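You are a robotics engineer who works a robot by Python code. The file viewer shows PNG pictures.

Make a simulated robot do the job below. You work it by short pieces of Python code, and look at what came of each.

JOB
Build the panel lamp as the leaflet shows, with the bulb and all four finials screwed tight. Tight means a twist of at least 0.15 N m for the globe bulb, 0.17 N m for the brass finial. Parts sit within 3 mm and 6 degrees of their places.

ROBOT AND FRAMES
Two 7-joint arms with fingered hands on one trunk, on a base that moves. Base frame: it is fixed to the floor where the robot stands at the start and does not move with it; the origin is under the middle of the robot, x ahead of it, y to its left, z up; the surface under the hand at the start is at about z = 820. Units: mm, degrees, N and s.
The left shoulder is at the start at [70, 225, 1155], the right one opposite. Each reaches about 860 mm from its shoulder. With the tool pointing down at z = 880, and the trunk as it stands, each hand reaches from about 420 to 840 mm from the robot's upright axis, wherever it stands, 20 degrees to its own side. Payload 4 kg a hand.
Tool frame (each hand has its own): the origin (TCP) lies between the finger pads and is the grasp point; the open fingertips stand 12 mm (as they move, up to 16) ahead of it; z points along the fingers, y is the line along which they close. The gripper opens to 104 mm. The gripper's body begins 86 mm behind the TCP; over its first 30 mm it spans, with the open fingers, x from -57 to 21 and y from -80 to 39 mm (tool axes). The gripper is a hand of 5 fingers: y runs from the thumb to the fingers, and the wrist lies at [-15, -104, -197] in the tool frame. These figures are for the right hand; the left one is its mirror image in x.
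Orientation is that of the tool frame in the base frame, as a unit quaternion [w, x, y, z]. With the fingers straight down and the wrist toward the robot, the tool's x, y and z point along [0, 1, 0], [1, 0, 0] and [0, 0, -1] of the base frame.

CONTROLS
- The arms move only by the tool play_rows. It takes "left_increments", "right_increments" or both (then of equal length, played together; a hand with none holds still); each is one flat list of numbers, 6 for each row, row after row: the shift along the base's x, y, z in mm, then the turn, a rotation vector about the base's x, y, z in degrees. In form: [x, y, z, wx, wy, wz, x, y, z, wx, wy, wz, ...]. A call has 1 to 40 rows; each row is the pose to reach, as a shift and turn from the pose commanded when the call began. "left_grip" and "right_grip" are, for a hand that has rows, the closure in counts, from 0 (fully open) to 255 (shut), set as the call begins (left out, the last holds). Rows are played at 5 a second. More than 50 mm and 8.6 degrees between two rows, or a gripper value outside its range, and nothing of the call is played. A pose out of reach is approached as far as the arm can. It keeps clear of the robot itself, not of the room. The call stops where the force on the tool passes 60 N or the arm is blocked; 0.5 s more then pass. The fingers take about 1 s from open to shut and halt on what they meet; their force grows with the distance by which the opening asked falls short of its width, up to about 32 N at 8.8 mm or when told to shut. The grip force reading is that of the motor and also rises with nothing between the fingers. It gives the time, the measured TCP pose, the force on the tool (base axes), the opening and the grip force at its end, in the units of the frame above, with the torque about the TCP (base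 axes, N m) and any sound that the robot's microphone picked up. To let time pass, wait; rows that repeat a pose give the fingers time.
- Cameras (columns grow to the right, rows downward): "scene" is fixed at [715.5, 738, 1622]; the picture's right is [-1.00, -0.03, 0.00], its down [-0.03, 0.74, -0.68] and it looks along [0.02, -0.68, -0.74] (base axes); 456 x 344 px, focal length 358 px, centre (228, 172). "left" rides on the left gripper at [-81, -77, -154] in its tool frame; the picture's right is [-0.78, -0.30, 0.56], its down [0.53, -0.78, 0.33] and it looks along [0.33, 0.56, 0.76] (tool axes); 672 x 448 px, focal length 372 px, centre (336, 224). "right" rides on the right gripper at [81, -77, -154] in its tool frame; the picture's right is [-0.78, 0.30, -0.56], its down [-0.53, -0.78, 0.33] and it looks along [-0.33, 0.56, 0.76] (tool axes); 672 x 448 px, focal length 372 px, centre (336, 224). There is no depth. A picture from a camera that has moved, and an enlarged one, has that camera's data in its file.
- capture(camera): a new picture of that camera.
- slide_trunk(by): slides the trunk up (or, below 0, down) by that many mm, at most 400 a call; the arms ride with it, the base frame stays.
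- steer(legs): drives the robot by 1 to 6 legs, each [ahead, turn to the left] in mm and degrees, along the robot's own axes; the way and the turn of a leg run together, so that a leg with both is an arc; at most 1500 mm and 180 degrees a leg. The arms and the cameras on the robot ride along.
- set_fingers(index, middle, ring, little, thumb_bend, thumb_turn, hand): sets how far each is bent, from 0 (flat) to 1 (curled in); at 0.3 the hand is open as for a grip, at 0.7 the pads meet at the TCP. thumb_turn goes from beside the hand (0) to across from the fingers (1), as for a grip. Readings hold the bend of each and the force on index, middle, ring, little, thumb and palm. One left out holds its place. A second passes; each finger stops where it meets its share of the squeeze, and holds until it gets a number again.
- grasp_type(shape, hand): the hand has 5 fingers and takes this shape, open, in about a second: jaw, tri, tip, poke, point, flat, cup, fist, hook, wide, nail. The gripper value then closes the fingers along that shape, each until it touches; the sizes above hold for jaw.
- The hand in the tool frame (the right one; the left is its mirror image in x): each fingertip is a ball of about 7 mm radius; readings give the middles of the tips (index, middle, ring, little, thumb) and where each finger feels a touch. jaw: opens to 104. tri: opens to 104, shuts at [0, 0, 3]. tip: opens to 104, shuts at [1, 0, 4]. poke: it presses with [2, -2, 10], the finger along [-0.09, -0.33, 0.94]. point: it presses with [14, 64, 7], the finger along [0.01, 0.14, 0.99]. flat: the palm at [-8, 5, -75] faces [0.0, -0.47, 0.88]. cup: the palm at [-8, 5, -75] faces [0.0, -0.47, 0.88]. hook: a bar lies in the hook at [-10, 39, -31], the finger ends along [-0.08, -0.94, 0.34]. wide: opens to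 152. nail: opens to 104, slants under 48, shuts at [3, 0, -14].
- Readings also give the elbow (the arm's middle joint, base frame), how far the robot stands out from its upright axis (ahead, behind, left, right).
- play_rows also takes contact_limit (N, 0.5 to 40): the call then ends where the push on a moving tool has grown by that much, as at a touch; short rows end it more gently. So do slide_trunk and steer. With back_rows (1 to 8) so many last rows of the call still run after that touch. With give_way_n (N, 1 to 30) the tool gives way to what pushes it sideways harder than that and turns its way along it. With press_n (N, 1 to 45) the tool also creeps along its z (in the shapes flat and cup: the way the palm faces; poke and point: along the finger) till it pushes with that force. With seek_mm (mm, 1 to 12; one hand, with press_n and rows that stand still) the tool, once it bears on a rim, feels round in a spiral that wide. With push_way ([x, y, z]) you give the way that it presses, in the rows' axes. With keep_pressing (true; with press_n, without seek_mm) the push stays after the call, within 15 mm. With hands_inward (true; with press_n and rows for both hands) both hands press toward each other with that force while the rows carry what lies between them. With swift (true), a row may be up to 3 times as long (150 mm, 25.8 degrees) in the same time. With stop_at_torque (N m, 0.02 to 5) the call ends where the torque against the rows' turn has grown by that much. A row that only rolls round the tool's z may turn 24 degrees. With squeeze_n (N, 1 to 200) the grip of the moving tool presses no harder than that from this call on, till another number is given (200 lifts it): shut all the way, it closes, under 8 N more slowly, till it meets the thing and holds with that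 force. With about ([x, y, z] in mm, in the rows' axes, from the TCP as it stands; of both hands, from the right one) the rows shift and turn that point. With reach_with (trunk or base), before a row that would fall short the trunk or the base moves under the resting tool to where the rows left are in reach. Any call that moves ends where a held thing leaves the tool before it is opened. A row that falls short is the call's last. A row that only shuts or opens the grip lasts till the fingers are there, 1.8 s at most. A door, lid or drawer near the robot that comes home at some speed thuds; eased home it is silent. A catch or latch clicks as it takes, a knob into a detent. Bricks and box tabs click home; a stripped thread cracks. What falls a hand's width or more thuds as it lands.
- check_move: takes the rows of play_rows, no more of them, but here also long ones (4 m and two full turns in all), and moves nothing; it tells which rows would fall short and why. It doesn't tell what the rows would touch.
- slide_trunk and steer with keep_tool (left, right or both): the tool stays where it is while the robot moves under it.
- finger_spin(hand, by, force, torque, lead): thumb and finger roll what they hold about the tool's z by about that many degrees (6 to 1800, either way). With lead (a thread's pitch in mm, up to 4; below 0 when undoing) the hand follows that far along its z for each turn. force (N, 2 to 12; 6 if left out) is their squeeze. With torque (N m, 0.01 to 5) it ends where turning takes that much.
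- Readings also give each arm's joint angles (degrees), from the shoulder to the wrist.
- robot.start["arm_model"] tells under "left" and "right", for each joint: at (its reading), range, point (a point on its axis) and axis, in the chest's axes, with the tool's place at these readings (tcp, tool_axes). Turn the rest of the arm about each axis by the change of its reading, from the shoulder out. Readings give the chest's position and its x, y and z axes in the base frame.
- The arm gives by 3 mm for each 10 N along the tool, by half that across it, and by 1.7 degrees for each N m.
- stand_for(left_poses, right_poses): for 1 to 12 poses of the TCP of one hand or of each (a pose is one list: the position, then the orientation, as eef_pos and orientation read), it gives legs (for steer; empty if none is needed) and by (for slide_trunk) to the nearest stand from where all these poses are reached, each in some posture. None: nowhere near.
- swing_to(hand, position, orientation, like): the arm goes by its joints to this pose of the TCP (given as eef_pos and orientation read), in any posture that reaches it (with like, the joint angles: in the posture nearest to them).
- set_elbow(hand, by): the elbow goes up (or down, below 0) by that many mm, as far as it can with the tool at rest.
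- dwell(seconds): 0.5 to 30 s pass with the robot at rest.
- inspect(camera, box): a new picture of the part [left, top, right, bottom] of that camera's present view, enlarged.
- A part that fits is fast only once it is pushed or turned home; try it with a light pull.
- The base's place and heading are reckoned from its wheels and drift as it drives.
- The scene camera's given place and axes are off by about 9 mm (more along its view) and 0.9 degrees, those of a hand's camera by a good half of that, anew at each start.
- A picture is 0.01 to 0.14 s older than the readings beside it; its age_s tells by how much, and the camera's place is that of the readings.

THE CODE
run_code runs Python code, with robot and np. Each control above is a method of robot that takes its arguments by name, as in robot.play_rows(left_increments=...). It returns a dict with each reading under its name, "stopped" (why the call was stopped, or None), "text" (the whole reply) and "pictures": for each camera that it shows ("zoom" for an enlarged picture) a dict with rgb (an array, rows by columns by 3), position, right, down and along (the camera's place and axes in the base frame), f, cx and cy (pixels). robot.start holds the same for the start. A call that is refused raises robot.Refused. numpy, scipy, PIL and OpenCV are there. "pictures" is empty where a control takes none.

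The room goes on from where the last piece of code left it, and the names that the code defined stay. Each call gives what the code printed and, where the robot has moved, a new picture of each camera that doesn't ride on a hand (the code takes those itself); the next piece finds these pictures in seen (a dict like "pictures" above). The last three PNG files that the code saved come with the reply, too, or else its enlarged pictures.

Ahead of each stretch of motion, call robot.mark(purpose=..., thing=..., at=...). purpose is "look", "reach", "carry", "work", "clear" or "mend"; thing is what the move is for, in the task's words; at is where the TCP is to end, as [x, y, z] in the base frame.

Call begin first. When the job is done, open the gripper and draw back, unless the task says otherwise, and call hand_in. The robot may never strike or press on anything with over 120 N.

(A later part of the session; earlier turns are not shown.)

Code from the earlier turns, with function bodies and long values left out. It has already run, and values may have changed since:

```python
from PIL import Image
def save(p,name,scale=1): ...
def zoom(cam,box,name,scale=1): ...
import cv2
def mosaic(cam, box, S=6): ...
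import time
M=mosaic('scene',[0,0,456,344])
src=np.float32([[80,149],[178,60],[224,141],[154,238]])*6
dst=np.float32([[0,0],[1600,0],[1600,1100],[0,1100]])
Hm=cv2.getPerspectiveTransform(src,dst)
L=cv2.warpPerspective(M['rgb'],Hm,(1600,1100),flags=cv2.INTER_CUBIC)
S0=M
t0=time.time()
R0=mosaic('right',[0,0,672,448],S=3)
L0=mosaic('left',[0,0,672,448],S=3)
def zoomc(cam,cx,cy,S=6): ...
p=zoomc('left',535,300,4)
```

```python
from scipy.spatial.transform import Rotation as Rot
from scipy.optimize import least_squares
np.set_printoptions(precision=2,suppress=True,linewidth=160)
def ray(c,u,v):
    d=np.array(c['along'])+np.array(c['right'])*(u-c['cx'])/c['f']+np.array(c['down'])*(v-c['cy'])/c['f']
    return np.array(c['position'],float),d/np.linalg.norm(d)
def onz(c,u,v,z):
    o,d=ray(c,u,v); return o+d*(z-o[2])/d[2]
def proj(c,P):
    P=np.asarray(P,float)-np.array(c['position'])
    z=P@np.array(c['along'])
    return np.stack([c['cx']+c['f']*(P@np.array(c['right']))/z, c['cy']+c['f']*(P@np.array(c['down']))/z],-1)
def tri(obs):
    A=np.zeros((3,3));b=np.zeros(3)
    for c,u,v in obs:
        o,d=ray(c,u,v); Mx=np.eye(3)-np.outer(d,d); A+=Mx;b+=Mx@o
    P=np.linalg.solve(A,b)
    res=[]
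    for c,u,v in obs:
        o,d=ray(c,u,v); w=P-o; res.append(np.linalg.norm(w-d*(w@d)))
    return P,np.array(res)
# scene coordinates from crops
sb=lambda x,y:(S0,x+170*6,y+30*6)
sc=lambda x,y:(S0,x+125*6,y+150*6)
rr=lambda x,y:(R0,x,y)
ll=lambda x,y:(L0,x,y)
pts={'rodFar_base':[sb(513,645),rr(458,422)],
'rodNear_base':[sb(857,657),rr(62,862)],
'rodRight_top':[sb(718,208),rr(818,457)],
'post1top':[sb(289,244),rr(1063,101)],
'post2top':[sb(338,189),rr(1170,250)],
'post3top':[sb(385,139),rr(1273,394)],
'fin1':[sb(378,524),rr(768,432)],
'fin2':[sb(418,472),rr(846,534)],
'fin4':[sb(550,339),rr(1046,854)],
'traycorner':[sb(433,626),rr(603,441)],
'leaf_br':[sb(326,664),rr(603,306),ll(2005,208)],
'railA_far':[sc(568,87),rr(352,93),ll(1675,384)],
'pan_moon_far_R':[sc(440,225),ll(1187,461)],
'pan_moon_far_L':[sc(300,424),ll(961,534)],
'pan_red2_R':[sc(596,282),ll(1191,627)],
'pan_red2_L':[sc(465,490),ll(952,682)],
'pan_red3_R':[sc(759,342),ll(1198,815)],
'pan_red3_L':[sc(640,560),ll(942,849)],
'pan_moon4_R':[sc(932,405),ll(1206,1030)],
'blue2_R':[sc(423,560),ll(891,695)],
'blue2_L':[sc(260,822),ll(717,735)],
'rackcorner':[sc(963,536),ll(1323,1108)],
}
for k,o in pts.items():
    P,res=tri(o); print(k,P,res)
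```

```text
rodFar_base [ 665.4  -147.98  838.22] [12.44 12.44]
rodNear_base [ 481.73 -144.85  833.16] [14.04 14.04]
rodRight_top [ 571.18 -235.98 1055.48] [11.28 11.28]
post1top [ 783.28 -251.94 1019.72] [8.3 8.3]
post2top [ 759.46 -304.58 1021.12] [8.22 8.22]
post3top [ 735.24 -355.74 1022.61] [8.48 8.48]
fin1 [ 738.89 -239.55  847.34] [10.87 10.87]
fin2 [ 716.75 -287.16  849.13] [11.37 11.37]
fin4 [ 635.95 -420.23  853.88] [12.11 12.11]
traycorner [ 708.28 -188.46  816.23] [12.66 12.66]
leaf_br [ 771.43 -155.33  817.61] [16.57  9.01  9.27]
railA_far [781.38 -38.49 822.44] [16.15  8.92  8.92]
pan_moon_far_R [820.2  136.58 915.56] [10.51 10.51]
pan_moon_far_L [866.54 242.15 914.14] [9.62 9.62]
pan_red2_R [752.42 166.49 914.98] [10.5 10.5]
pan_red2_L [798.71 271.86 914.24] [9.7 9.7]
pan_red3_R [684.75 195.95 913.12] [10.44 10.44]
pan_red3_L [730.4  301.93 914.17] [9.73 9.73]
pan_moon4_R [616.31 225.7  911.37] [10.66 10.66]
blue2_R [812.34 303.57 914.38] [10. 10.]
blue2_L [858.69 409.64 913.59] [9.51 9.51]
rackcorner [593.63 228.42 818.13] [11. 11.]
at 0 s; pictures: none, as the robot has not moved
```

```python
def bright(p,g=0.6):
    return (255*(np.asarray(p['rgb'] if isinstance(p,dict) else p)/255.)**g).astype(np.uint8)
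def sv(img,name,scale=1):
    im=Image.fromarray(img)
    if scale!=1: im=im.resize((int(im.width*scale),int(im.height*scale)),Image.BICUBIC)
    im.save(name)
p1=zoomc('right',372,58); sv(bright(p1),'a.png',2)
p2=zoomc('right',260,165); sv(bright(p2),'b.png',2)
sv(bright(S0['rgb'][0:900,1500:2736],0.7),'c.png')
for k,v in robot.start.items():
    if k.startswith('right') or k.startswith('chest'): print(k,v)
```

```text
right_eef_pos [520.2, -303.2, 1073.7]
right_orientation [0.001, 0.707, 0.707, 0.0]
right_contact_force [0.4, -0.8, -0.2]
right_wrist_torque [0.01, -0.01, -0.03]
right_opening 103.5
right_grasp_force 0.1
right_shape jaw
right_bend [0.3, 0.3, 0.3, 0.3, 0.3, 0.97]
right_finger forces [0.0, 0.1, 0.1, 0.0, 0.0, 0.0]
right_fingertips [[5.8, 57.9, 3.4], [-11.3, 58.8, 4.2], [-28.1, 59.3, 0.8], [-43.6, 57.5, -18.9], [0.3, -58.8, 1.8]]
right_joint angles [52.8, 42.4, -13.1, 115.5, 49.6, -114.4, 29.0]
right_elbow [279.1, -442.6, 1021.3]
chest position [0.6, -0.4, 1155.6]
chest axes [[1.0, 0.0, -0.0002], [0.0, 1.0, 0.0001], [0.0002, -0.0001, 1.0]]
at 0 s; pictures: a.png, b.png, c.png
```

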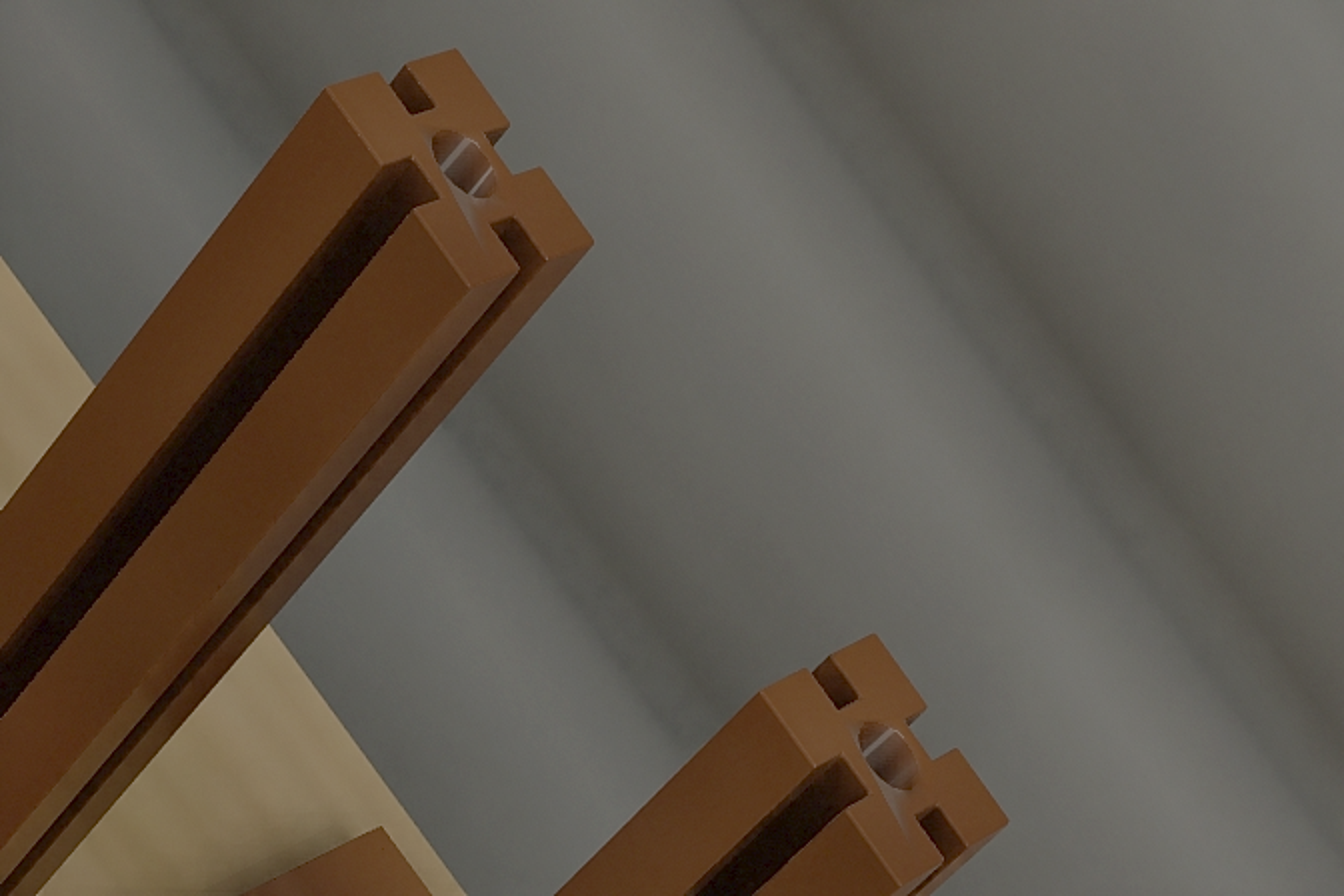

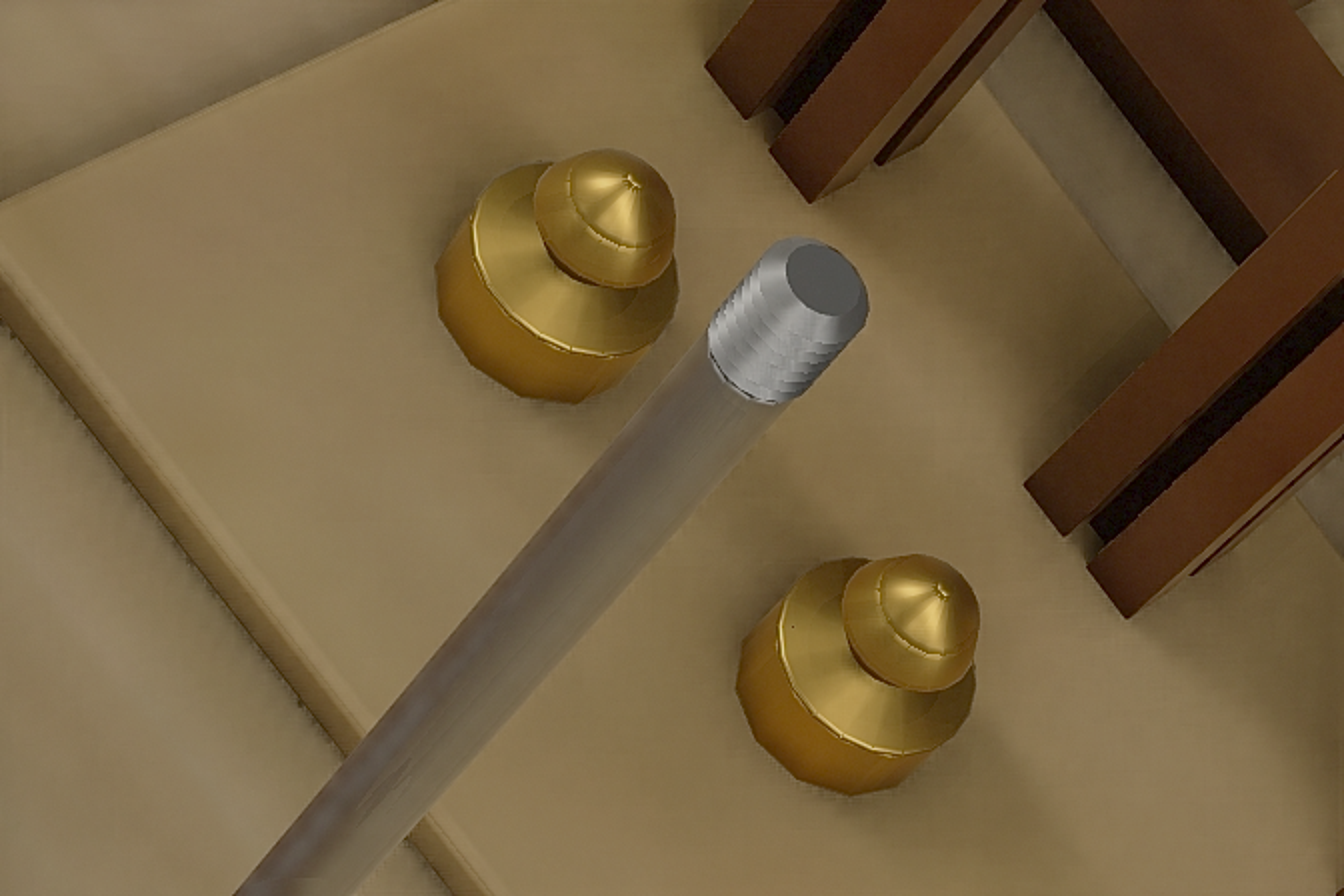

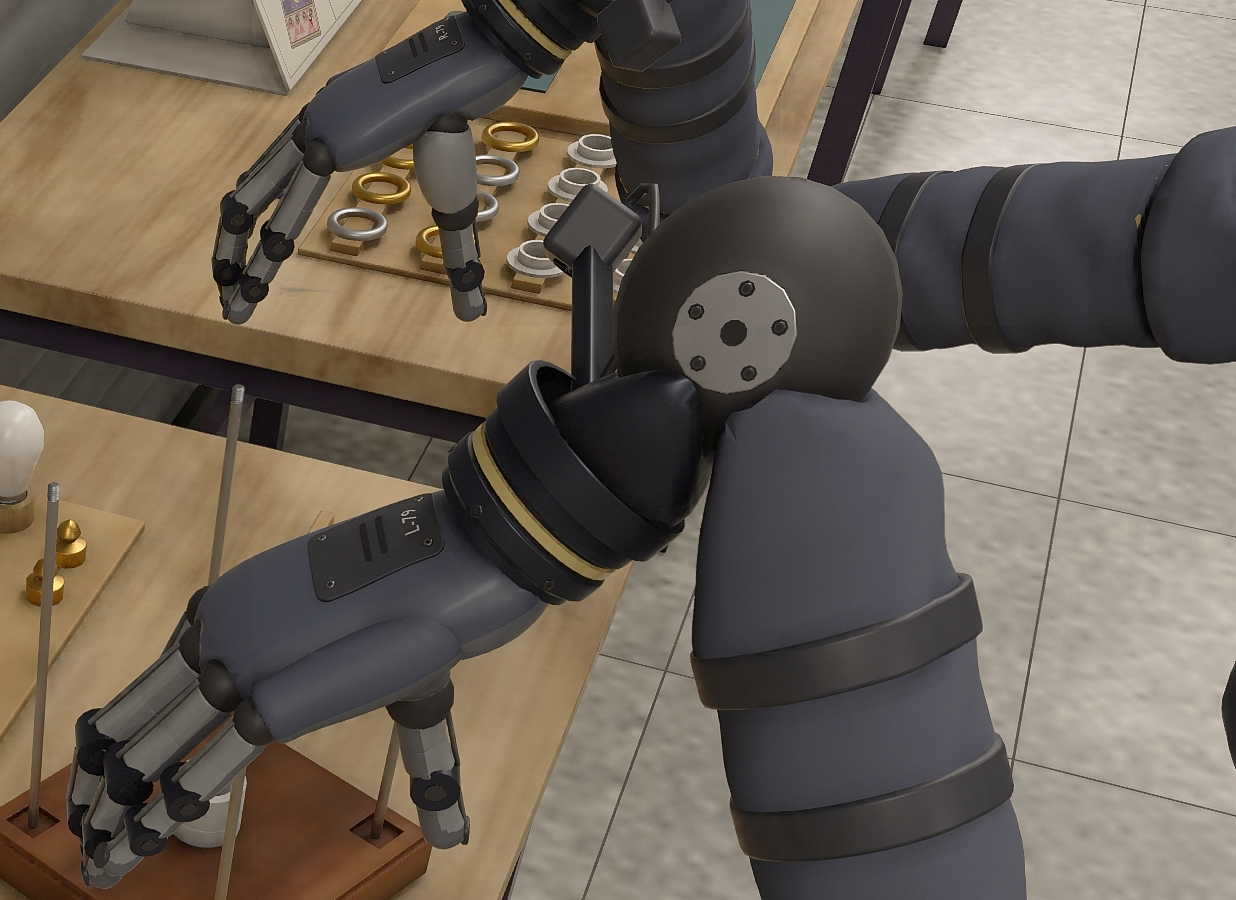

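```python
def quatR(q):
    q=np.array(q,float); return Rot.from_quat([q[1],q[2],q[3],q[0]]).as_matrix()
def Rquat(R):
    q=Rot.from_matrix(R).as_quat(); return [float(q[3]),float(q[0]),float(q[1]),float(q[2])]
def camR(c):
    Rm=np.stack([c['right'],c['down'],c['along']],1).astype(float)
    U,_,Vt=np.linalg.svd(Rm); return U@Vt
def corr(c,d):
    # d: 3 shift (camera axes, mm), 3 rotvec (camera axes, deg)
    Rm=camR(c); Rn=Rm@Rot.from_rotvec(np.radians(d[3:6])).as_matrix()
    o=dict(c); o['position']=np.array(c['position'])+Rm@np.array(d[:3]); o['right'],o['down'],o['along']=Rn[:,0],Rn[:,1],Rn[:,2]
    return o
S0['cam']='scene';R0['cam']='right';L0['cam']='left'
st=robot.start
def tipW(r,h,i): return np.array(r[h+'_eef_pos'])+quatR(r[h+'_orientation'])@np.array(r[h+'_fingertips'][i])
pts['rodRight_base']=[rr(556,758)]
pts['rodFar_top']=[sb(534,305)]
pts['rodLeft_base']=[sb(693,770)]
pts['post1_c']=[sb(303,559),rr(812,430)] if False else []
del pts['post1_c']
known=[(tipW(st,'left',4),(S0,1943,825),4),(tipW(st,'right',4),(S0,1968,303),3),
 (tipW(st,'right',4),(R0,880,1238),8),(tipW(st,'right',1),(R0,1133,653),6),(tipW(st,'right',2),(R0,1198,686),6),
 (tipW(st,'left',4),(L0,1140,1243),8),(tipW(st,'left',1),(L0,880,640),6),(tipW(st,'left',2),(L0,812,673),6)]
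for P,(c,u,v),s in known: print(c['cam'],proj(c,P),(u,v))
names=list(pts.keys())
P0={k:(tri(o)[0] if len(o)>1 else onz(*o[0],1055 if 'top' in k else 838)) for k,o in pts.items()}
def unpack(x):
    D={'scene':x[0:6],'right':x[6:12],'left':x[12:18]}
    return D,{k:x[18+3*i:21+3*i] for i,k in enumerate(names)}
def res(x):
    D,P=unpack(x); C={c['cam']:corr(c,D[c['cam']]) for c in (S0,R0,L0)}
    out=[]
    for k,o in pts.items():
        for c,u,v in o: out+=list((proj(C[c['cam']],P[k])-[u,v])/1.5)
    for Pk,(c,u,v),s in known: out+=list((proj(C[c['cam']],Pk)-[u,v])/s)
    out+=list(D['scene']/[6,6,9,.6,.6,.6])+list(D['right']/[3,3,5,.35,.35,.35])+list(D['left']/[3,3,5,.35,.35,.35])
    out+=list((P['rodFar_top']-P['rodFar_base'])[:2]/.3)+list((P['rodRight_top']-P['rodRight_base'])[:2]/.3)
    out+=[(P['rodFar_top'][2]-P['rodRight_top'][2])/.3]
    for k in ('rodNear_base','rodRight_base','rodLeft_base'): out+=[(P[k][2]-P['rodFar_base'][2])/.7]
    for k in ('post2top','post3top'): out+=[(P[k][2]-P['post1top'][2])/.3]
    for k in ('fin2','fin4'): out+=[(P[k][2]-P['fin1'][2])/.4]
    for k in ('pan_moon_far_L','pan_red2_R','pan_red2_L','pan_red3_R','pan_red3_L','pan_moon4_R','blue2_R','blue2_L'): out+=[(P[k][2]-P['pan_moon_far_R'][2])/.5]
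    out+=[(P['traycorner'][2]-P['rackcorner'][2])/2]
    return np.array(out)
x0=np.concatenate([np.zeros(18)]+[P0[k] for k in names])
s=least_squares(res,x0,loss='soft_l1')
D,P=unpack(s.x); print(s.cost,D)
for k in names: print(k,P[k])
cov=np.linalg.inv(s.jac.T@s.jac); print(np.sqrt(np.diag(cov))[:24])
print(np.round(res(s.x),1))
```

```text
scene [1905.2   796.65] (1943, 825)
scene [1932.29  276.21] (1968, 303)
right [ 888.29 1250.2 ] (880, 1238)
right [1135.09  654.09] (1133, 653)
right [1206.46  690.44] (1198, 686)
left [1140.53 1256.91] (1140, 1243)
left [888.5  654.59] (880, 640)
left [815.51 689.8 ] (812, 673)
16.53063148734838 {'scene': array([-3.7 , -2.33,  2.36,  0.55, -0.73, -0.12]), 'right': array([ 0.9 ,  1.82, -7.96,  0.46, -0.15, -0.06]), 'left': array([ 0.65,  2.09, -1.85, -0.03,  0.09, -0.16])}
rodFar_base [ 674.87 -148.43  844.69]
rodNear_base [ 490.07 -147.29  844.45]
rodRight_top [ 582.93 -240.   1057.72]
post1top [ 798.38 -253.42 1024.31]
post2top [ 775.55 -309.17 1024.31]
post3top [ 752.33 -364.25 1024.3 ]
fin1 [ 750.2  -240.95  852.44]
fin2 [ 729.18 -290.38  852.45]
fin4 [ 649.49 -430.67  852.48]
traycorner [ 718.56 -189.22  822.77]
leaf_br [ 777.7  -156.22  821.73]
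railA_far [785.84 -38.29 828.36]
pan_moon_far_R [828.76 131.95 915.83]
pan_moon_far_L [873.84 238.78 915.63]
pan_red2_R [759.64 161.8  915.89]
pan_red2_L [804.98 267.84 915.85]
pan_red3_R [690.75 190.95 915.84]
pan_red3_L [735.79 297.07 916.08]
pan_moon4_R [621.87 219.94 915.87]
blue2_R [818.31 299.67 915.9 ]
blue2_L [863.61 406.08 915.7 ]
rackcorner [599.63 222.07 824.14]
rodRight_base [ 582.94 -240.11  844.74]
rodFar_top [ 674.92 -148.45 1057.74]
rodLeft_base [583.47 -55.94 844.69]
[3.35 2.69 4.99 0.17 0.17 0.15 1.15 1.4  1.85 0.25 0.18 0.17 1.15 1.4  1.4  0.24 0.19 0.15 1.43 1.3  2.44 1.17 1.35 2.44]
[-0.1  0.6  0.4 -0.  -0.9 -0.8 -0.3  0.1 -0.9 -1.  -0.   0.3  0.   0.3  0.1  0.   0.1  0.1  0.1 -0.1 -0.1 -0.6 -0.3  0.   1.4  0.8  0.9 -0.6  0.6  0.8  0.6
 -0.3  0.1  0.7  0.3 -0.  -0.1 -0.4 -0.2 -0.  -0.5 -0.4 -0.4  0.2  0.  -0.  -0.3 -0.3 -0.2  0.2 -0.  -0.  -0.1 -0.7 -0.3  0.3  0.4 -0.1 -0.6 -0.5 -0.1  0.1
  0.2  0.1  0.4  0.3  0.  -0.6  0.2  0.1  0.  -0.2  0.2  0.8  0.6 -0.5 -0.6 -0.1  0.1  0.4 -0.2  0.   0.2  0.2 -0.  -0.2 -0.4  0.1 -0.5  0.1  0.2  0.4 -0.6
 -0.2  0.4  0.2 -0.   0.   0.9 -0.3  0.5 -0.7  1.2 -2.2 -0.6  0.4  0.1  0.8 -1.1 -1.1  0.8  0.6  0.   0.9 -0.6 -0.4  0.3  0.9 -1.2 -0.2  0.3  0.6 -1.6  1.3
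 -0.4 -0.2  0.2  0.7 -0.4 -0.1  0.3 -0.5  0.1 -0.  -0.   0.3  0.  -0.3  0.1  0.  -0.  -0.1  0.   0.1 -0.4  0.1  0.   0.   0.5  0.1  0.1 -0.3 -0.7]
at 0 s; pictures: none, as the robot has not moved
```

```python
DD={k:np.array(v) for k,v in D.items()}
S0c,R0c,L0c=corr(S0,DD['scene']),corr(R0,DD['right']),corr(L0,DD['left'])
AM=robot.start['arm_model']
def fk(h,q):
    m=AM[h]; Rm=np.eye(3); t=np.zeros(3); pts_=[]
    for i in range(7):
        a=np.array(m['axis'][i]);a/=np.linalg.norm(a);p=np.array(m['point'][i])
        pts_.append(Rm@p+t)
        Ri=Rot.from_rotvec(a*np.radians(q[i]-m['at'][i])).as_matrix()
        t=Rm@(p-Ri@p)+t; Rm=Rm@Ri
    T0=np.array(m['tool_axes']).T
    return Rm@np.array(m['tcp'])+t, Rm@T0, pts_
for h in ('left','right'):
    m=AM[h];p=np.array(m['point']);print(np.linalg.norm(p[3]-p[1]),np.linalg.norm(p[5]-p[3]),np.linalg.norm(p[5]-p[1]))
# orthophoto of table
def ortho(c,x0,x1,y0,y1,z,s=1.5):
    ys=np.arange(y1,y0,-1/s); xs=np.arange(x1,x0,-1/s)
    Y,X=np.meshgrid(ys,xs)
    Pw=np.stack([X,Y,np.full_like(X,z)],-1)
    uv=proj(c,Pw).astype(np.float32)
    return cv2.remap(np.ascontiguousarray(c['rgb']),uv[...,0]-0.5,uv[...,1]-0.5,cv2.INTER_LINEAR)
def grid(img,x1,y1,s,step=100):
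    img=img.copy()
    for x in range(int(x1//step*step),-2000,-step):
        v=int((x1-x)*s)
        if v>=img.shape[0]:break
        cv2.line(img,(0,v),(img.shape[1],v),(0,255,255),1); cv2.putText(img,str(x),(2,v-2),0,0.45,(0,255,255),1)
    for y in range(int(y1//step*step),-2000,-step):
        u=int((y1-y)*s)
        if u>=img.shape[1]:break
        cv2.line(img,(u,0),(u,img.shape[0]),(0,255,255),1); cv2.putText(img,str(y),(u+2,12),0,0.45,(0,255,255),1)
    return img
o=ortho(S0c,250,1150,-750,600,820,1.1); sv(grid(bright(o,.8),1150,600,1.1),'a.png')
o=ortho(R0c,300,1050,-700,50,820,1.5); sv(grid(bright(o,.7),1050,50,1.5),'b.png')
```

```text
330.52087679903065 310.6125238943208 465.82259498654633
330.58507225826156 310.6356547468432 375.60439294555647
at 0 s; pictures: a.png, b.png
```

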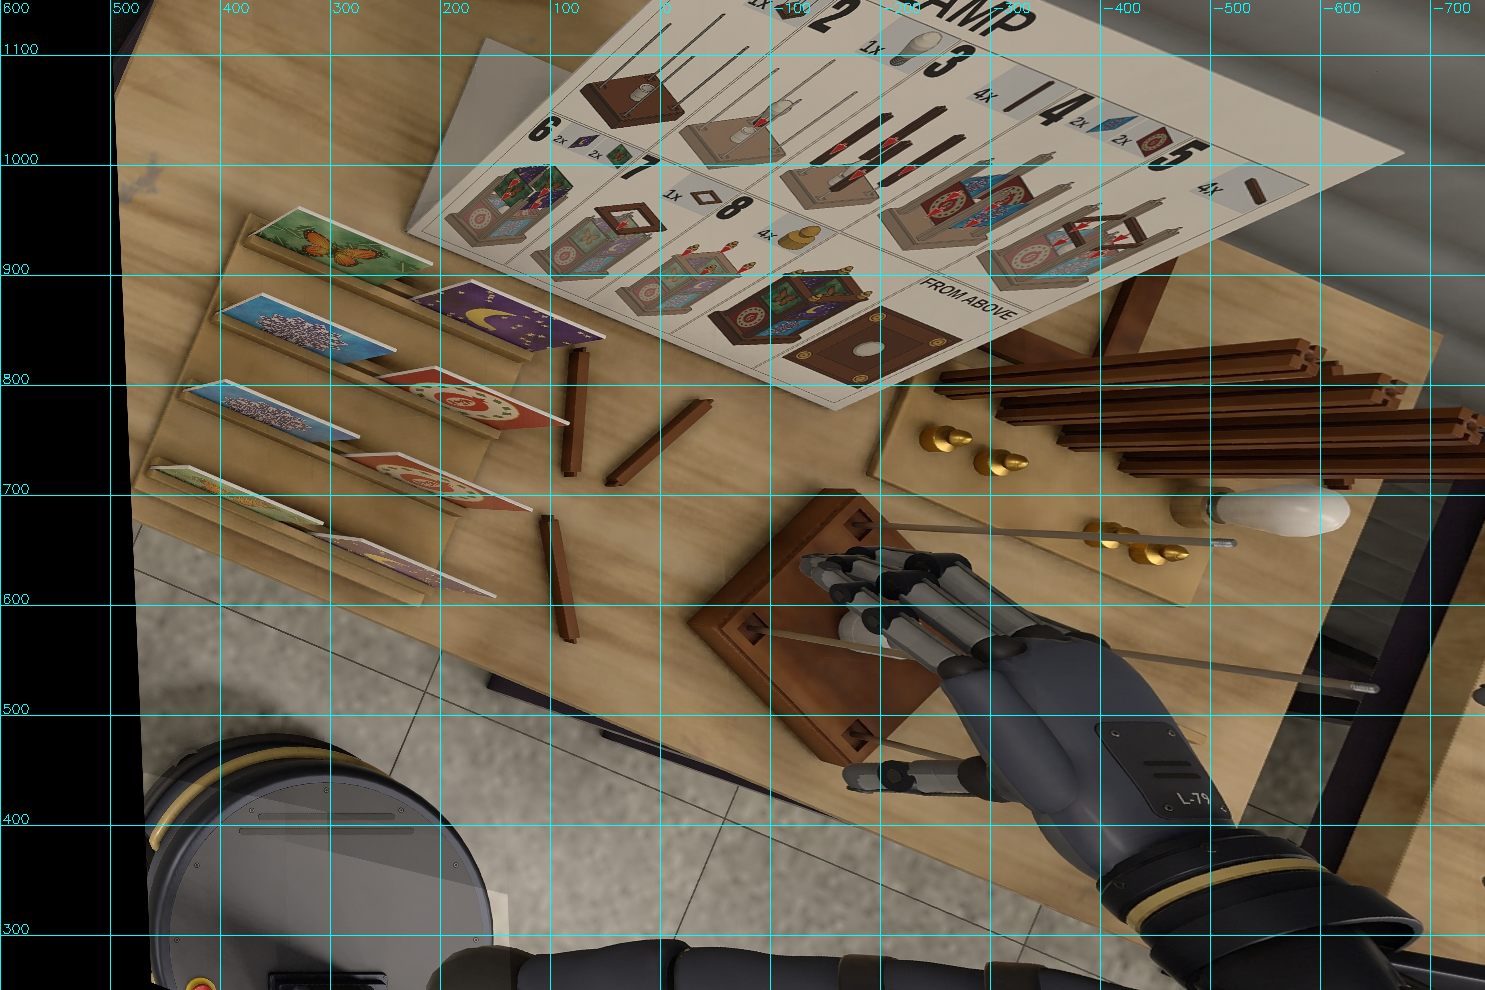

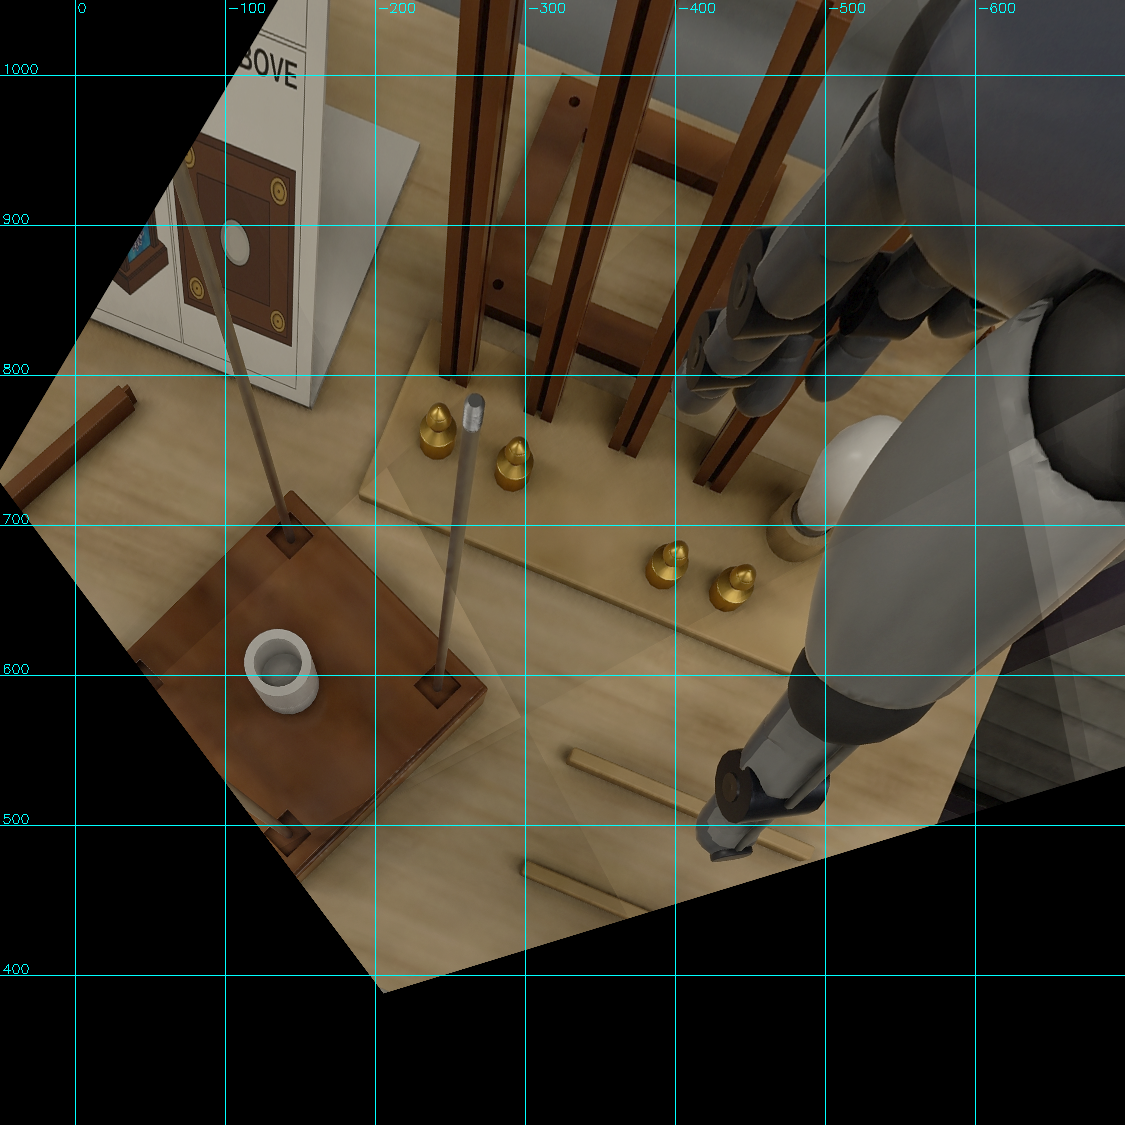

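```python
def crop(c,x0,y0,x1,y1,scale=1):
    x0,y0,x1,y1=map(int,(max(x0,0),max(y0,0),min(x1,c['rgb'].shape[1]),min(y1,c['rgb'].shape[0])))
    d=dict(c); im=c['rgb'][y0:y1,x0:x1]
    if scale!=1: im=cv2.resize(im,None,fx=scale,fy=scale,interpolation=cv2.INTER_CUBIC)
    d['rgb']=np.ascontiguousarray(im); d['f']=c['f']*scale; d['cx']=(c['cx']-x0)*scale; d['cy']=(c['cy']-y0)*scale
    return d
def poly(img,c,Ps,col=(0,255,0),closed=False,th=1):
    uv=proj(c,np.array(Ps))-0.5
    if np.abs(uv).max()>1e5: return
    cv2.polylines(img,[np.round(uv*16).astype(np.int32)],closed,col,th,cv2.LINE_AA,4)
def circ(C,n,r,N=48):
    n=np.array(n,float);n/=np.linalg.norm(n);a=np.cross(n,[1,0,0] if abs(n[0])<.9 else [0,1,0]);a/=np.linalg.norm(a);b=np.cross(n,a)
    t=np.linspace(0,2*np.pi,N+1)[:,None]; return np.array(C)+r*(np.cos(t)*a+np.sin(t)*b)
def mark(img,c,Pw,col=(255,0,0),s=6):
    u,v=proj(c,Pw)-0.5
    u,v=int(round(u)),int(round(v))
    cv2.line(img,(u-s,v),(u+s,v),col,1);cv2.line(img,(u,v-s),(u,v+s),col,1)
c=crop(S0c,1500,0,2736,900); img=bright(c,.7)
for h,sg in (('left',-1),('right',1)):
    T=np.array(st[h+'_eef_pos']);Rm=quatR(st[h+'_orientation'])
    W=lambda p:T+Rm@(np.array(p)*[sg,1,1])
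    ax=np.array([0,.602,.799]); wr=np.array([-15,-104,-197])
    for d,r in ((60,44),(80,42),(100,36)):
        poly(img,c,circ(W(wr+ax*d),Rm@ax,r))
    poly(img,c,circ(W(wr),W(wr)-c['position'],45),(255,255,0))
    mark(img,c,W([81,-77,-154]));mark(img,c,W([0,0,0]))
    for i in range(5): poly(img,c,circ(tipW(st,h,i),tipW(st,h,i)-c['position'],7),(255,0,255))
sv(img,'a.png')
```

```text
at 0 s; pictures: a.png
```

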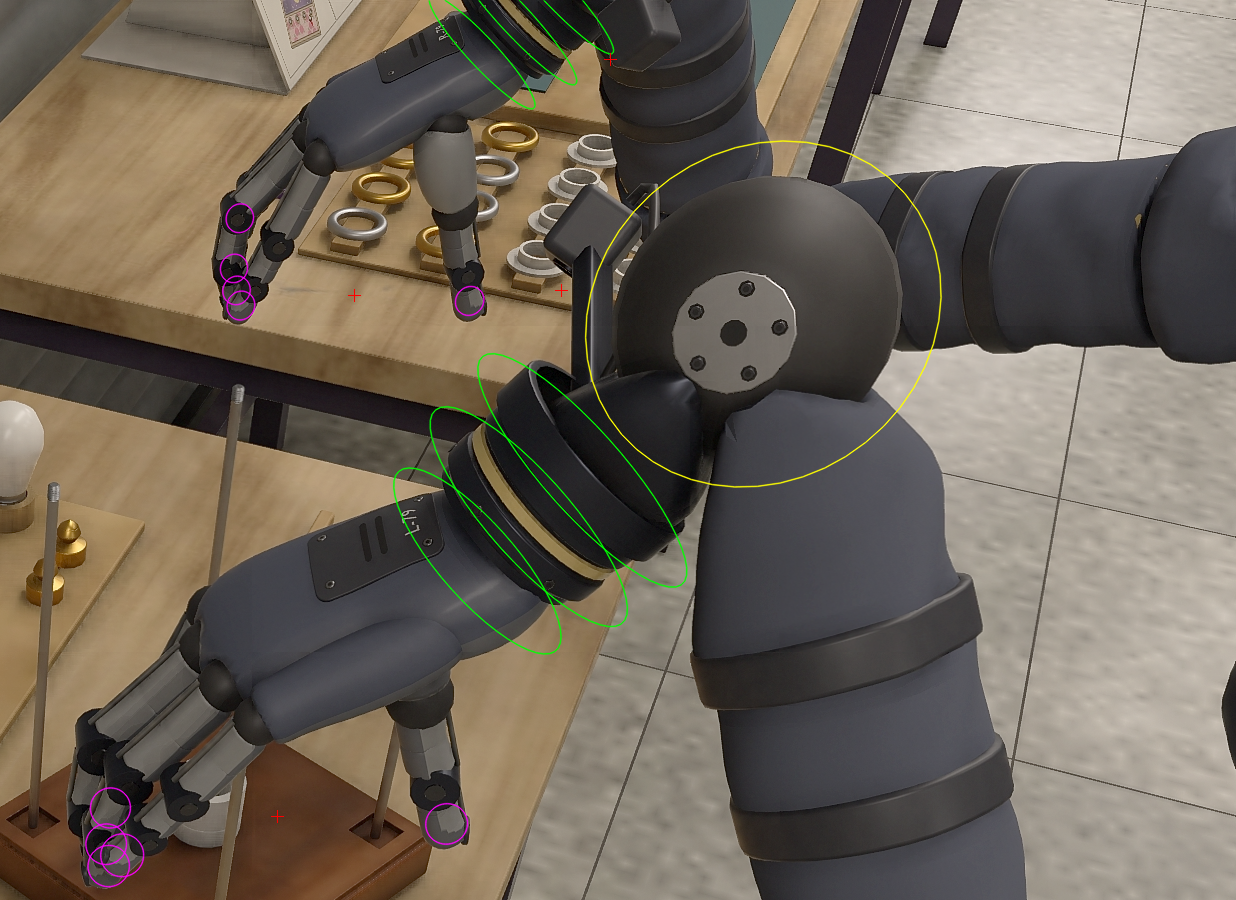

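```python
def Ryaw(psi):
    a=np.radians(psi); return np.array([[-np.sin(a),np.cos(a),0],[np.cos(a),np.sin(a),0],[0,0,-1]]).T
def pose(p,psi): return [float(v) for v in p]+Rquat(Ryaw(psi))
Lp=[pose([911,323,905],-23),pose([851,185,905],-23),pose([644,273,905],-23),pose([629,-102,1150],44.6),pose([537,-102,930],-45.4),pose([629,-194,930],-45.4),pose([537,-194,1150],44.6)]
Rp=[pose([765,-585,831],0),pose([825,-335,831],-23),pose([690,-480,890],-23),pose([583,-148,905],33),pose([798,-253,1010],-23),pose([490,-147,1260],44.6),pose([490,-147,1030],44.6),pose([583,-56,1260],44.6)]
for a,b in ((Lp,Rp),(Lp,None),(None,Rp),(None,Rp[2:])):
    kw={}
    if a: kw['left_poses']=a
    if b: kw['right_poses']=b
    r=robot.stand_for(**kw); print(r['text'])
r=robot.check_move(right_increments=[170,-177,0,0,0,-23, 170,-177,-184,0,0,-23, 170,-177,50,0,0,-23, 63,155,100,0,0,33,63,155,-168,0,0,33])
print(r)
```

```text
legs: [[0.0, -26.6], [167.7, 0.0], [0.0, 11.6]]
by: -100.0
legs: [[225.0, 0.0], [0.0, -15.0]]
by: 100.0
legs: [[0.0, -45.0], [212.1, 0.0], [0.0, 45.0]]
by: 0.0
legs: [[75.0, 0.0], [0.0, 15.0]]
by: 0.0
{'stopped': None, 'text': 'every row is in reach\nright fingertips at the last pose, as now bent (base frame): [[628.0, -111.0, 902.0], [638.0, -125.0, 901.0], [647.0, -139.0, 905.0], [654.0, -153.0, 924.0], [533.0, -180.0, 903.0]]', 'every row is in reach': '', 'right fingertips at the last pose, as now bent (base frame)': [[628.0, -111.0, 902.0], [638.0, -125.0, 901.0], [647.0, -139.0, 905.0], [654.0, -153.0, 924.0], [533.0, -180.0, 903.0]], 'pictures': {}}
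at 0 s; pictures: scene
```

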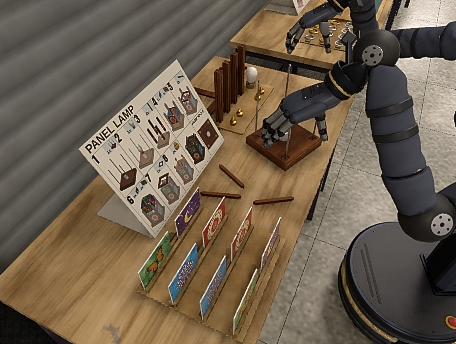

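```python
def nrm(v): v=np.array(v,float); return v/np.linalg.norm(v)
def rv(a,t): return Rot.from_rotvec(np.array(a)*t).as_matrix()
def pk1(a,u,v):
    u=u-a*(a@u);v=v-a*(a@v); return np.arctan2(a@np.cross(u,v),u@v)
def dav(Rm,a1,a2,a3):
    u=a3;v=Rm@a3; k=a1@a2
    al=(k*(a2@u)-a1@v)/(k*k-1); be=(k*(a1@v)-a2@u)/(k*k-1); cr=np.cross(a1,a2)
    g2=(1-al*al-be*be-2*al*be*k)/(cr@cr); g=np.sqrt(max(g2,0)); out=[]
    for sg in (1,-1):
        z=al*a1+be*a2+sg*g*cr
        t2=pk1(a2,u,z); t1=pk1(a1,z,v)
        R3=(rv(a1,t1)@rv(a2,t2)).T@Rm
        t3=pk1(a3,a2,R3@a2); out.append(np.degrees([t1,t2,t3]))
    return out
def wrap(a): return (np.asarray(a)+180)%360-180
def ik(h,p,Rt,chest,sw):
    # sw: swivel deg, 0 = elbow straight down, + = outward
    m=AM[h];A=[nrm(a) for a in m['axis']];Pn=np.array(m['point']);S=Pn[1];E0=Pn[3];W0=Pn[5];T0=np.array(m['tool_axes']).T
    wt=T0.T@(W0-np.array(m['tcp']))
    W=np.array(p)+Rt@wt-np.array(chest); d=np.linalg.norm(W-S); l1=np.linalg.norm(E0-S);l2=np.linalg.norm(W0-E0)
    if d>l1+l2-0.2 or d<100: return None
    n=(W-S)/d; a=(l1*l1-l2*l2+d*d)/(2*d); r=np.sqrt(l1*l1-a*a)
    dn=nrm(np.array([0,0,-1.])+n*n[2]); ou=np.cross(n,dn)*(1 if h=='left' else -1)
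    E=S+a*n+r*(np.cos(np.radians(sw))*dn+np.sin(np.radians(sw))*ou)
    def fr(E,W):
        x=nrm(E-S);z=nrm(np.cross(E-S,W-E));return np.stack([x,np.cross(z,x),z],1)
    R3=fr(E,W)@fr(E0,W0).T
    t4=pk1(A[3],W0-E0,R3.T@(W-E))
    Rw=(R3@rv(A[3],t4)).T@Rt@T0.T
    at=np.array(m['at']);rg=np.array(m['range']);best=None
    for s1 in dav(R3,*A[:3]):
        for s2 in dav(Rw,*A[4:]):
            q=wrap(at+np.concatenate([s1,[np.degrees(t4)],s2]))
            mg=np.minimum(q-rg[:,0],rg[:,1]-q)
            sc_=mg.min()+(1000 if q[5]<0 else 0)*(mg.min()>0)
            if best is None or sc_>best[3]: best=(q,mg.min(),E+chest,sc_)
    return best[:3]
for h in ('left','right'):
    for sw in (30,40,50,60,70):
        print(h,sw,ik(h,st[h+'_eef_pos'],quatR(st[h+'_orientation']),np.array([0,0,1155.]),sw))
def scan(h,p,psi,cx,label='',Rt=None,tz=(0,75,150,220,290)):
    s=f'{h[0]} {label:10s} {str(np.round(p)):24s} {psi:6.0f} |'
    for z in tz:
        ok=[(sw,ik(h,p,Ryaw(psi) if Rt is None else Rt,np.array([cx,0,1155.+z]),sw)) for sw in range(0,131,10)]
        g=[(sw,r[1]) for sw,r in ok if r is not None and r[1]>1]
        s+= (f' {g[0][0]:3d}-{g[-1][0]:3d}({max(x[1] for x in g):2.0f})' if g else '     --     ')
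    print(s)
for cx in (170,):
    for h,p,psi,l in [('left',[911,323,905],-23,'green far'),('left',[851,185,905],-23,'moon far'),('left',[644,273,905],-23,'moon near'),('left',[842,353,905],-23,'blue far'),
      ('left',[629,-102,1150],44.6,'FL'),('left',[629,-102,930],44.6,'FL'),('left',[629,-102,1150],-135.4,'FL'),('left',[629,-102,930],-135.4,'FL'),
      ('left',[537,-102,1150],-45.4,'NL'),('left',[537,-102,930],-45.4,'NL'),('left',[629,-194,1150],-45.4,'FR'),('left',[629,-194,930],-45.4,'FR'),
      ('left',[537,-194,1150],44.6,'NR'),('left',[537,-194,930],44.6,'NR'),('left',[537,-194,1150],-135.4,'NR'),('left',[537,-194,930],-135.4,'NR'),
      ('right',[765,-585,831],0,'rail4'),('right',[825,-335,831],-23,'frame'),('right',[690,-480,890],-23,'bulb'),('right',[583,-148,905],33,'bulb'),
      ('right',[798,-253,1010],-23,'post1'),('right',[729,-419,1010],-23,'post4'),('right',[490,-147,1260],44.6,'near'),('right',[490,-147,1030],44.6,'near'),('right',[583,-56,1260],44.6,'left'),('right',[583,-56,1030],44.6,'left'),('right',[675,-148,1260],44.6,'far'),('right',[675,-148,1260],-45.4,'far'),('right',[583,-240,1260],44.6,'right'),('right',[583,-240,1260],-45.4,'right'),
      ('right',[750,-241,835],-23,'fin1'),('right',[649,-431,835],-23,'fin4')]:
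        scan(h,p,psi,cx,l)
```

```text
left 30 (array([  70.72,   15.01,  -24.3 ,   94.07, -151.16,  118.27, -151.91]), np.float64(-3.2655722622644703), array([ 378.64,  302.56, 1066.44]))
left 40 (array([  74.27,   21.26,  -32.45,   94.07,   38.51, -114.09,   35.07]), np.float64(0.9079103676411648), array([ 374.1 ,  334.67, 1086.96]))
left 50 (array([  78.94,   26.93,  -41.41,   94.07,   47.28, -108.97,   40.99]), np.float64(6.034015533716257), array([ 367.25,  362.7 , 1112.27]))
left 60 (array([  84.84,   31.83,  -51.36,   94.07,   55.23, -103.09,   45.89]), np.float64(11.905836709739745), array([ 358.31,  385.8 , 1141.58]))
left 70 (array([ 91.99,  35.71, -62.39,  94.07,  62.5 , -96.65,  49.84]), np.float64(18.34839622793791), array([ 347.54,  403.28, 1174.01]))
right 30 (array([  51.54,   36.44,   -8.07,  115.39,   43.66, -119.01,   23.99]), np.float64(-4.013500422400625), array([ 291.3 , -418.74, 1004.59]))
right 40 (array([  53.72,   44.47,  -15.21,  115.39,   51.47, -112.6 ,   30.49]), np.float64(2.4016231442886635), array([ 273.98, -452.41, 1029.25]))
right 50 (array([  57.85,   52.2 ,  -24.04,  115.39,   58.17, -105.5 ,   35.78]), np.float64(9.502702020866025), array([ 256.18, -480.71, 1059.65]))
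right 60 (array([ 65.12,  59.32, -35.79, 115.39,  64.  , -97.89,  40.06]), np.float64(17.105789217741943), array([ 238.45, -502.78, 1094.88]))
right 70 (array([ 77.4 ,  65.24, -52.41, 115.39,  69.21, -89.92,  43.52]), np.float64(25.076244618549524), array([ 221.32, -517.95, 1133.85]))
l green far  [911 323 905]               -23 |   0-130(45)   0-130(39)   0-130(22)     --          --     
l moon far   [851 185 905]               -23 |   0-130(59)   0-130(59)   0-130(56)   0-130(51)   0-130(32)
l moon near  [644 273 905]               -23 |  10-130(20)   0-130(24)   0-120(31)   0-130(41)   0-130(53)
l blue far   [842 353 905]               -23 |   0-130(60)   0-130(64)   0-130(56)   0-130(42)     --     
l FL         [ 629 -102 1150]             45 | 120-130( 9) 110-130(11) 110-130(11) 100-130(10)  90-130(11)
l FL         [ 629 -102  930]             45 | 100-130(10)  90-130(10)  10-120(10)  10-110(11)  10-100( 8)
l FL         [ 629 -102 1150]           -135 |  50-130(21)  40-130(27)  40-130(28)  30-120(28)  20-130(27)
l FL         [ 629 -102  930]           -135 |  30-120(28)  20-130(27)   0-130(25)   0-120(21)   0-130(12)
l NL         [ 537 -102 1150]            -45 |  60-130(31)  50-130(24)  40-130(21)   0-130(20)   0-130(23)
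l NL         [ 537 -102  930]            -45 |   0-130(20)   0-130(23)   0-130(30)   0-130(38)   0-120(37)
l FR         [ 629 -194 1150]            -45 |  40-130(22)  30-130(22)  30-130(22)  20-130(22)  10-130(22)
l FR         [ 629 -194  930]            -45 |  20-130(22)  10-130(22)   0-130(22)   0-130(20)   0-130(17)
l NR         [ 537 -194 1150]             45 |     --          --          --          --          --     
l NR         [ 537 -194  930]             45 |     --          --          --          --          --     
l NR         [ 537 -194 1150]           -135 |  50-130(15)  40-130(17)  30-130(17)  20-130(18)  20-130(17)
l NR         [ 537 -194  930]           -135 |  20-130(18)  20-130(17)  10-130(16)  10-130(13)  20-110( 8)
r rail4      [ 765 -585  831]              0 |   0-130(57)   0-130(47)   0-130(28)     --          --     
r frame      [ 825 -335  831]            -23 |   0-130(53)   0-130(60)   0-130(62)   0-130(46)     --     
r bulb       [ 690 -480  890]            -23 |   0-130(39)   0-130(43)   0-120(51)   0-130(61)   0-130(67)
r bulb       [ 583 -148  905]             33 |  10-130( 6)   0-120(11)   0-120(19)   0-130(29)   0-130(42)
r post1      [ 798 -253 1010]            -23 |   0-130(39)   0-130(43)   0-130(43)   0-130(48)   0-130(54)
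r post4      [ 729 -419 1010]            -23 |  10-130(40)   0-130(39)   0-130(42)   0-120(47)   0-130(55)
r near       [ 490 -147 1260]             45 |  50-130(24)  50-130(11)     --          --          --     
r near       [ 490 -147 1030]             45 |     --          --          --          --        0-120(10)
r left       [ 583  -56 1260]             45 |  60-130(35)  50-130(27)  50-130(19)  40-130(13)  30-130(11)
r left       [ 583  -56 1030]             45 |  40-130(13)  30-130(11)   0-130(13)   0-130(18)   0-130(26)
r far        [ 675 -148 1260]             45 |  50-130(36)  40-130(42)  40-130(34)  30-130(30)  20-130(28)
r far        [ 675 -148 1260]            -45 | 110-130(15) 110-130(22) 100-130(24) 100-130(23)  90-130(26)
r right      [ 583 -240 1260]             45 |  50-130(30)  40-130(28)  40-130(19)  40-130(14)  30-130(12)
r right      [ 583 -240 1260]            -45 | 110-130( 8) 110-130(11) 100-130(13) 100-130( 8)  90-130( 5)
r fin1       [ 750 -241  835]            -23 |   0-130(40)   0-130(45)   0-130(52)   0-130(57)   0-130(50)
r fin4       [ 649 -431  835]            -23 |   0-130(29)   0-120(36)   0-130(45)   0-130(58)   0-130(69)
at 0 s; pictures: none, as the robot has not moved
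```

```python
for cx in (0,):
    for h,p,psi,l in [('right',[690,-480,890],-23,'bulb'),('right',[690,-480,1140],-23,'bulb up'),('right',[583,-148,1140],33,'bulb'),('right',[583,-148,905],33,'bulb'),
      ('right',[798,-253,1010],-23,'post1'),('right',[775,-309,1010],-23,'post2'),('right',[775,-309,1200],-23,'post2'),('right',[729,-419,1010],-23,'post4'),('right',[729,-419,1260],-23,'post4'),('right',[490,-147,1260],44.6,'near'),('right',[490,-147,1030],44.6,'near'),('right',[583,-56,1260],44.6,'left'),('right',[583,-56,1030],44.6,'left'),('right',[675,-148,1260],44.6,'far'),('right',[675,-148,1030],44.6,'far'),('right',[583,-240,1260],44.6,'right'),('right',[583,-240,1030],44.6,'right')]:
        scan(h,p,psi,cx,l)
c=crop(S0c,1440,370,1620,580,5); sv(bright(c,.8),'a.png'); print(c['cx'],c['cy'])
cb=c
p=zoomc('right',98,192); p['cam']='right'; sock0=corr(p,DD['right']); sv(bright(p,.8),'b.png',1.5)
p=zoomc('right',385,275); bulb0=corr(p,DD['right']); sv(bright(p,.8),'c.png',1.5)
```

```text
r bulb       [ 690 -480  890]            -23 |   0-130(60)   0-130(54)   0-130(43)   0-130(21)     --     
r bulb up    [ 690 -480 1140]            -23 |   0-130(42)   0-130(48)   0-130(53)   0-130(59)   0-130(57)
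r bulb       [ 583 -148 1140]             33 |  30-130(45)  20-130(45)   0-130(42)   0-130(42)   0-130(45)
r bulb       [ 583 -148  905]             33 |   0-130(43)   0-130(46)   0-130(53)   0-130(61)   0-130(55)
r post1      [ 798 -253 1010]            -23 |   0-130(28)   0-130(30)   0-130(23)     --          --     
r post2      [ 775 -309 1010]            -23 |   0-130(42)   0-130(43)   0-130(39)   0-130(28)     --     
r post2      [ 775 -309 1200]            -23 |     --        0-130(28)   0-130(39)   0-130(43)   0-130(42)
r post4      [ 729 -419 1010]            -23 |   0-130(50)   0-130(55)   0-130(51)   0-130(44)   0-130(28)
r post4      [ 729 -419 1260]            -23 |     --        0-130(31)   0-130(43)   0-130(48)   0-130(53)
r near       [ 490 -147 1260]             45 |  50-130(36)  40-130(39)  40-130(31)  30-130(26)  20-130(24)
r near       [ 490 -147 1030]             45 |  30-130(26)  20-130(24)   0-130(26)   0-130(31)   0-130(38)
r left       [ 583  -56 1260]             45 |  30-130(41)  30-130(49)  20-130(49)  10-130(50)   0-130(48)
r left       [ 583  -56 1030]             45 |  10-130(49)   0-130(48)   0-130(49)   0-130(54)   0-130(53)
r far        [ 675 -148 1260]             45 |   0-130(35)   0-130(44)   0-130(48)   0-130(55)   0-130(57)
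r far        [ 675 -148 1030]             45 |   0-130(55)   0-130(57)   0-130(57)   0-130(55)   0-130(51)
r right      [ 583 -240 1260]             45 |  40-120(34)  30-130(42)  30-130(49)  20-130(50)  10-130(49)
r right      [ 583 -240 1030]             45 |  20-130(50)   0-130(49)   0-130(50)   0-130(55)   0-130(62)
-360.0 3310.0
at 0 s; pictures: a.png, b.png, c.png
```

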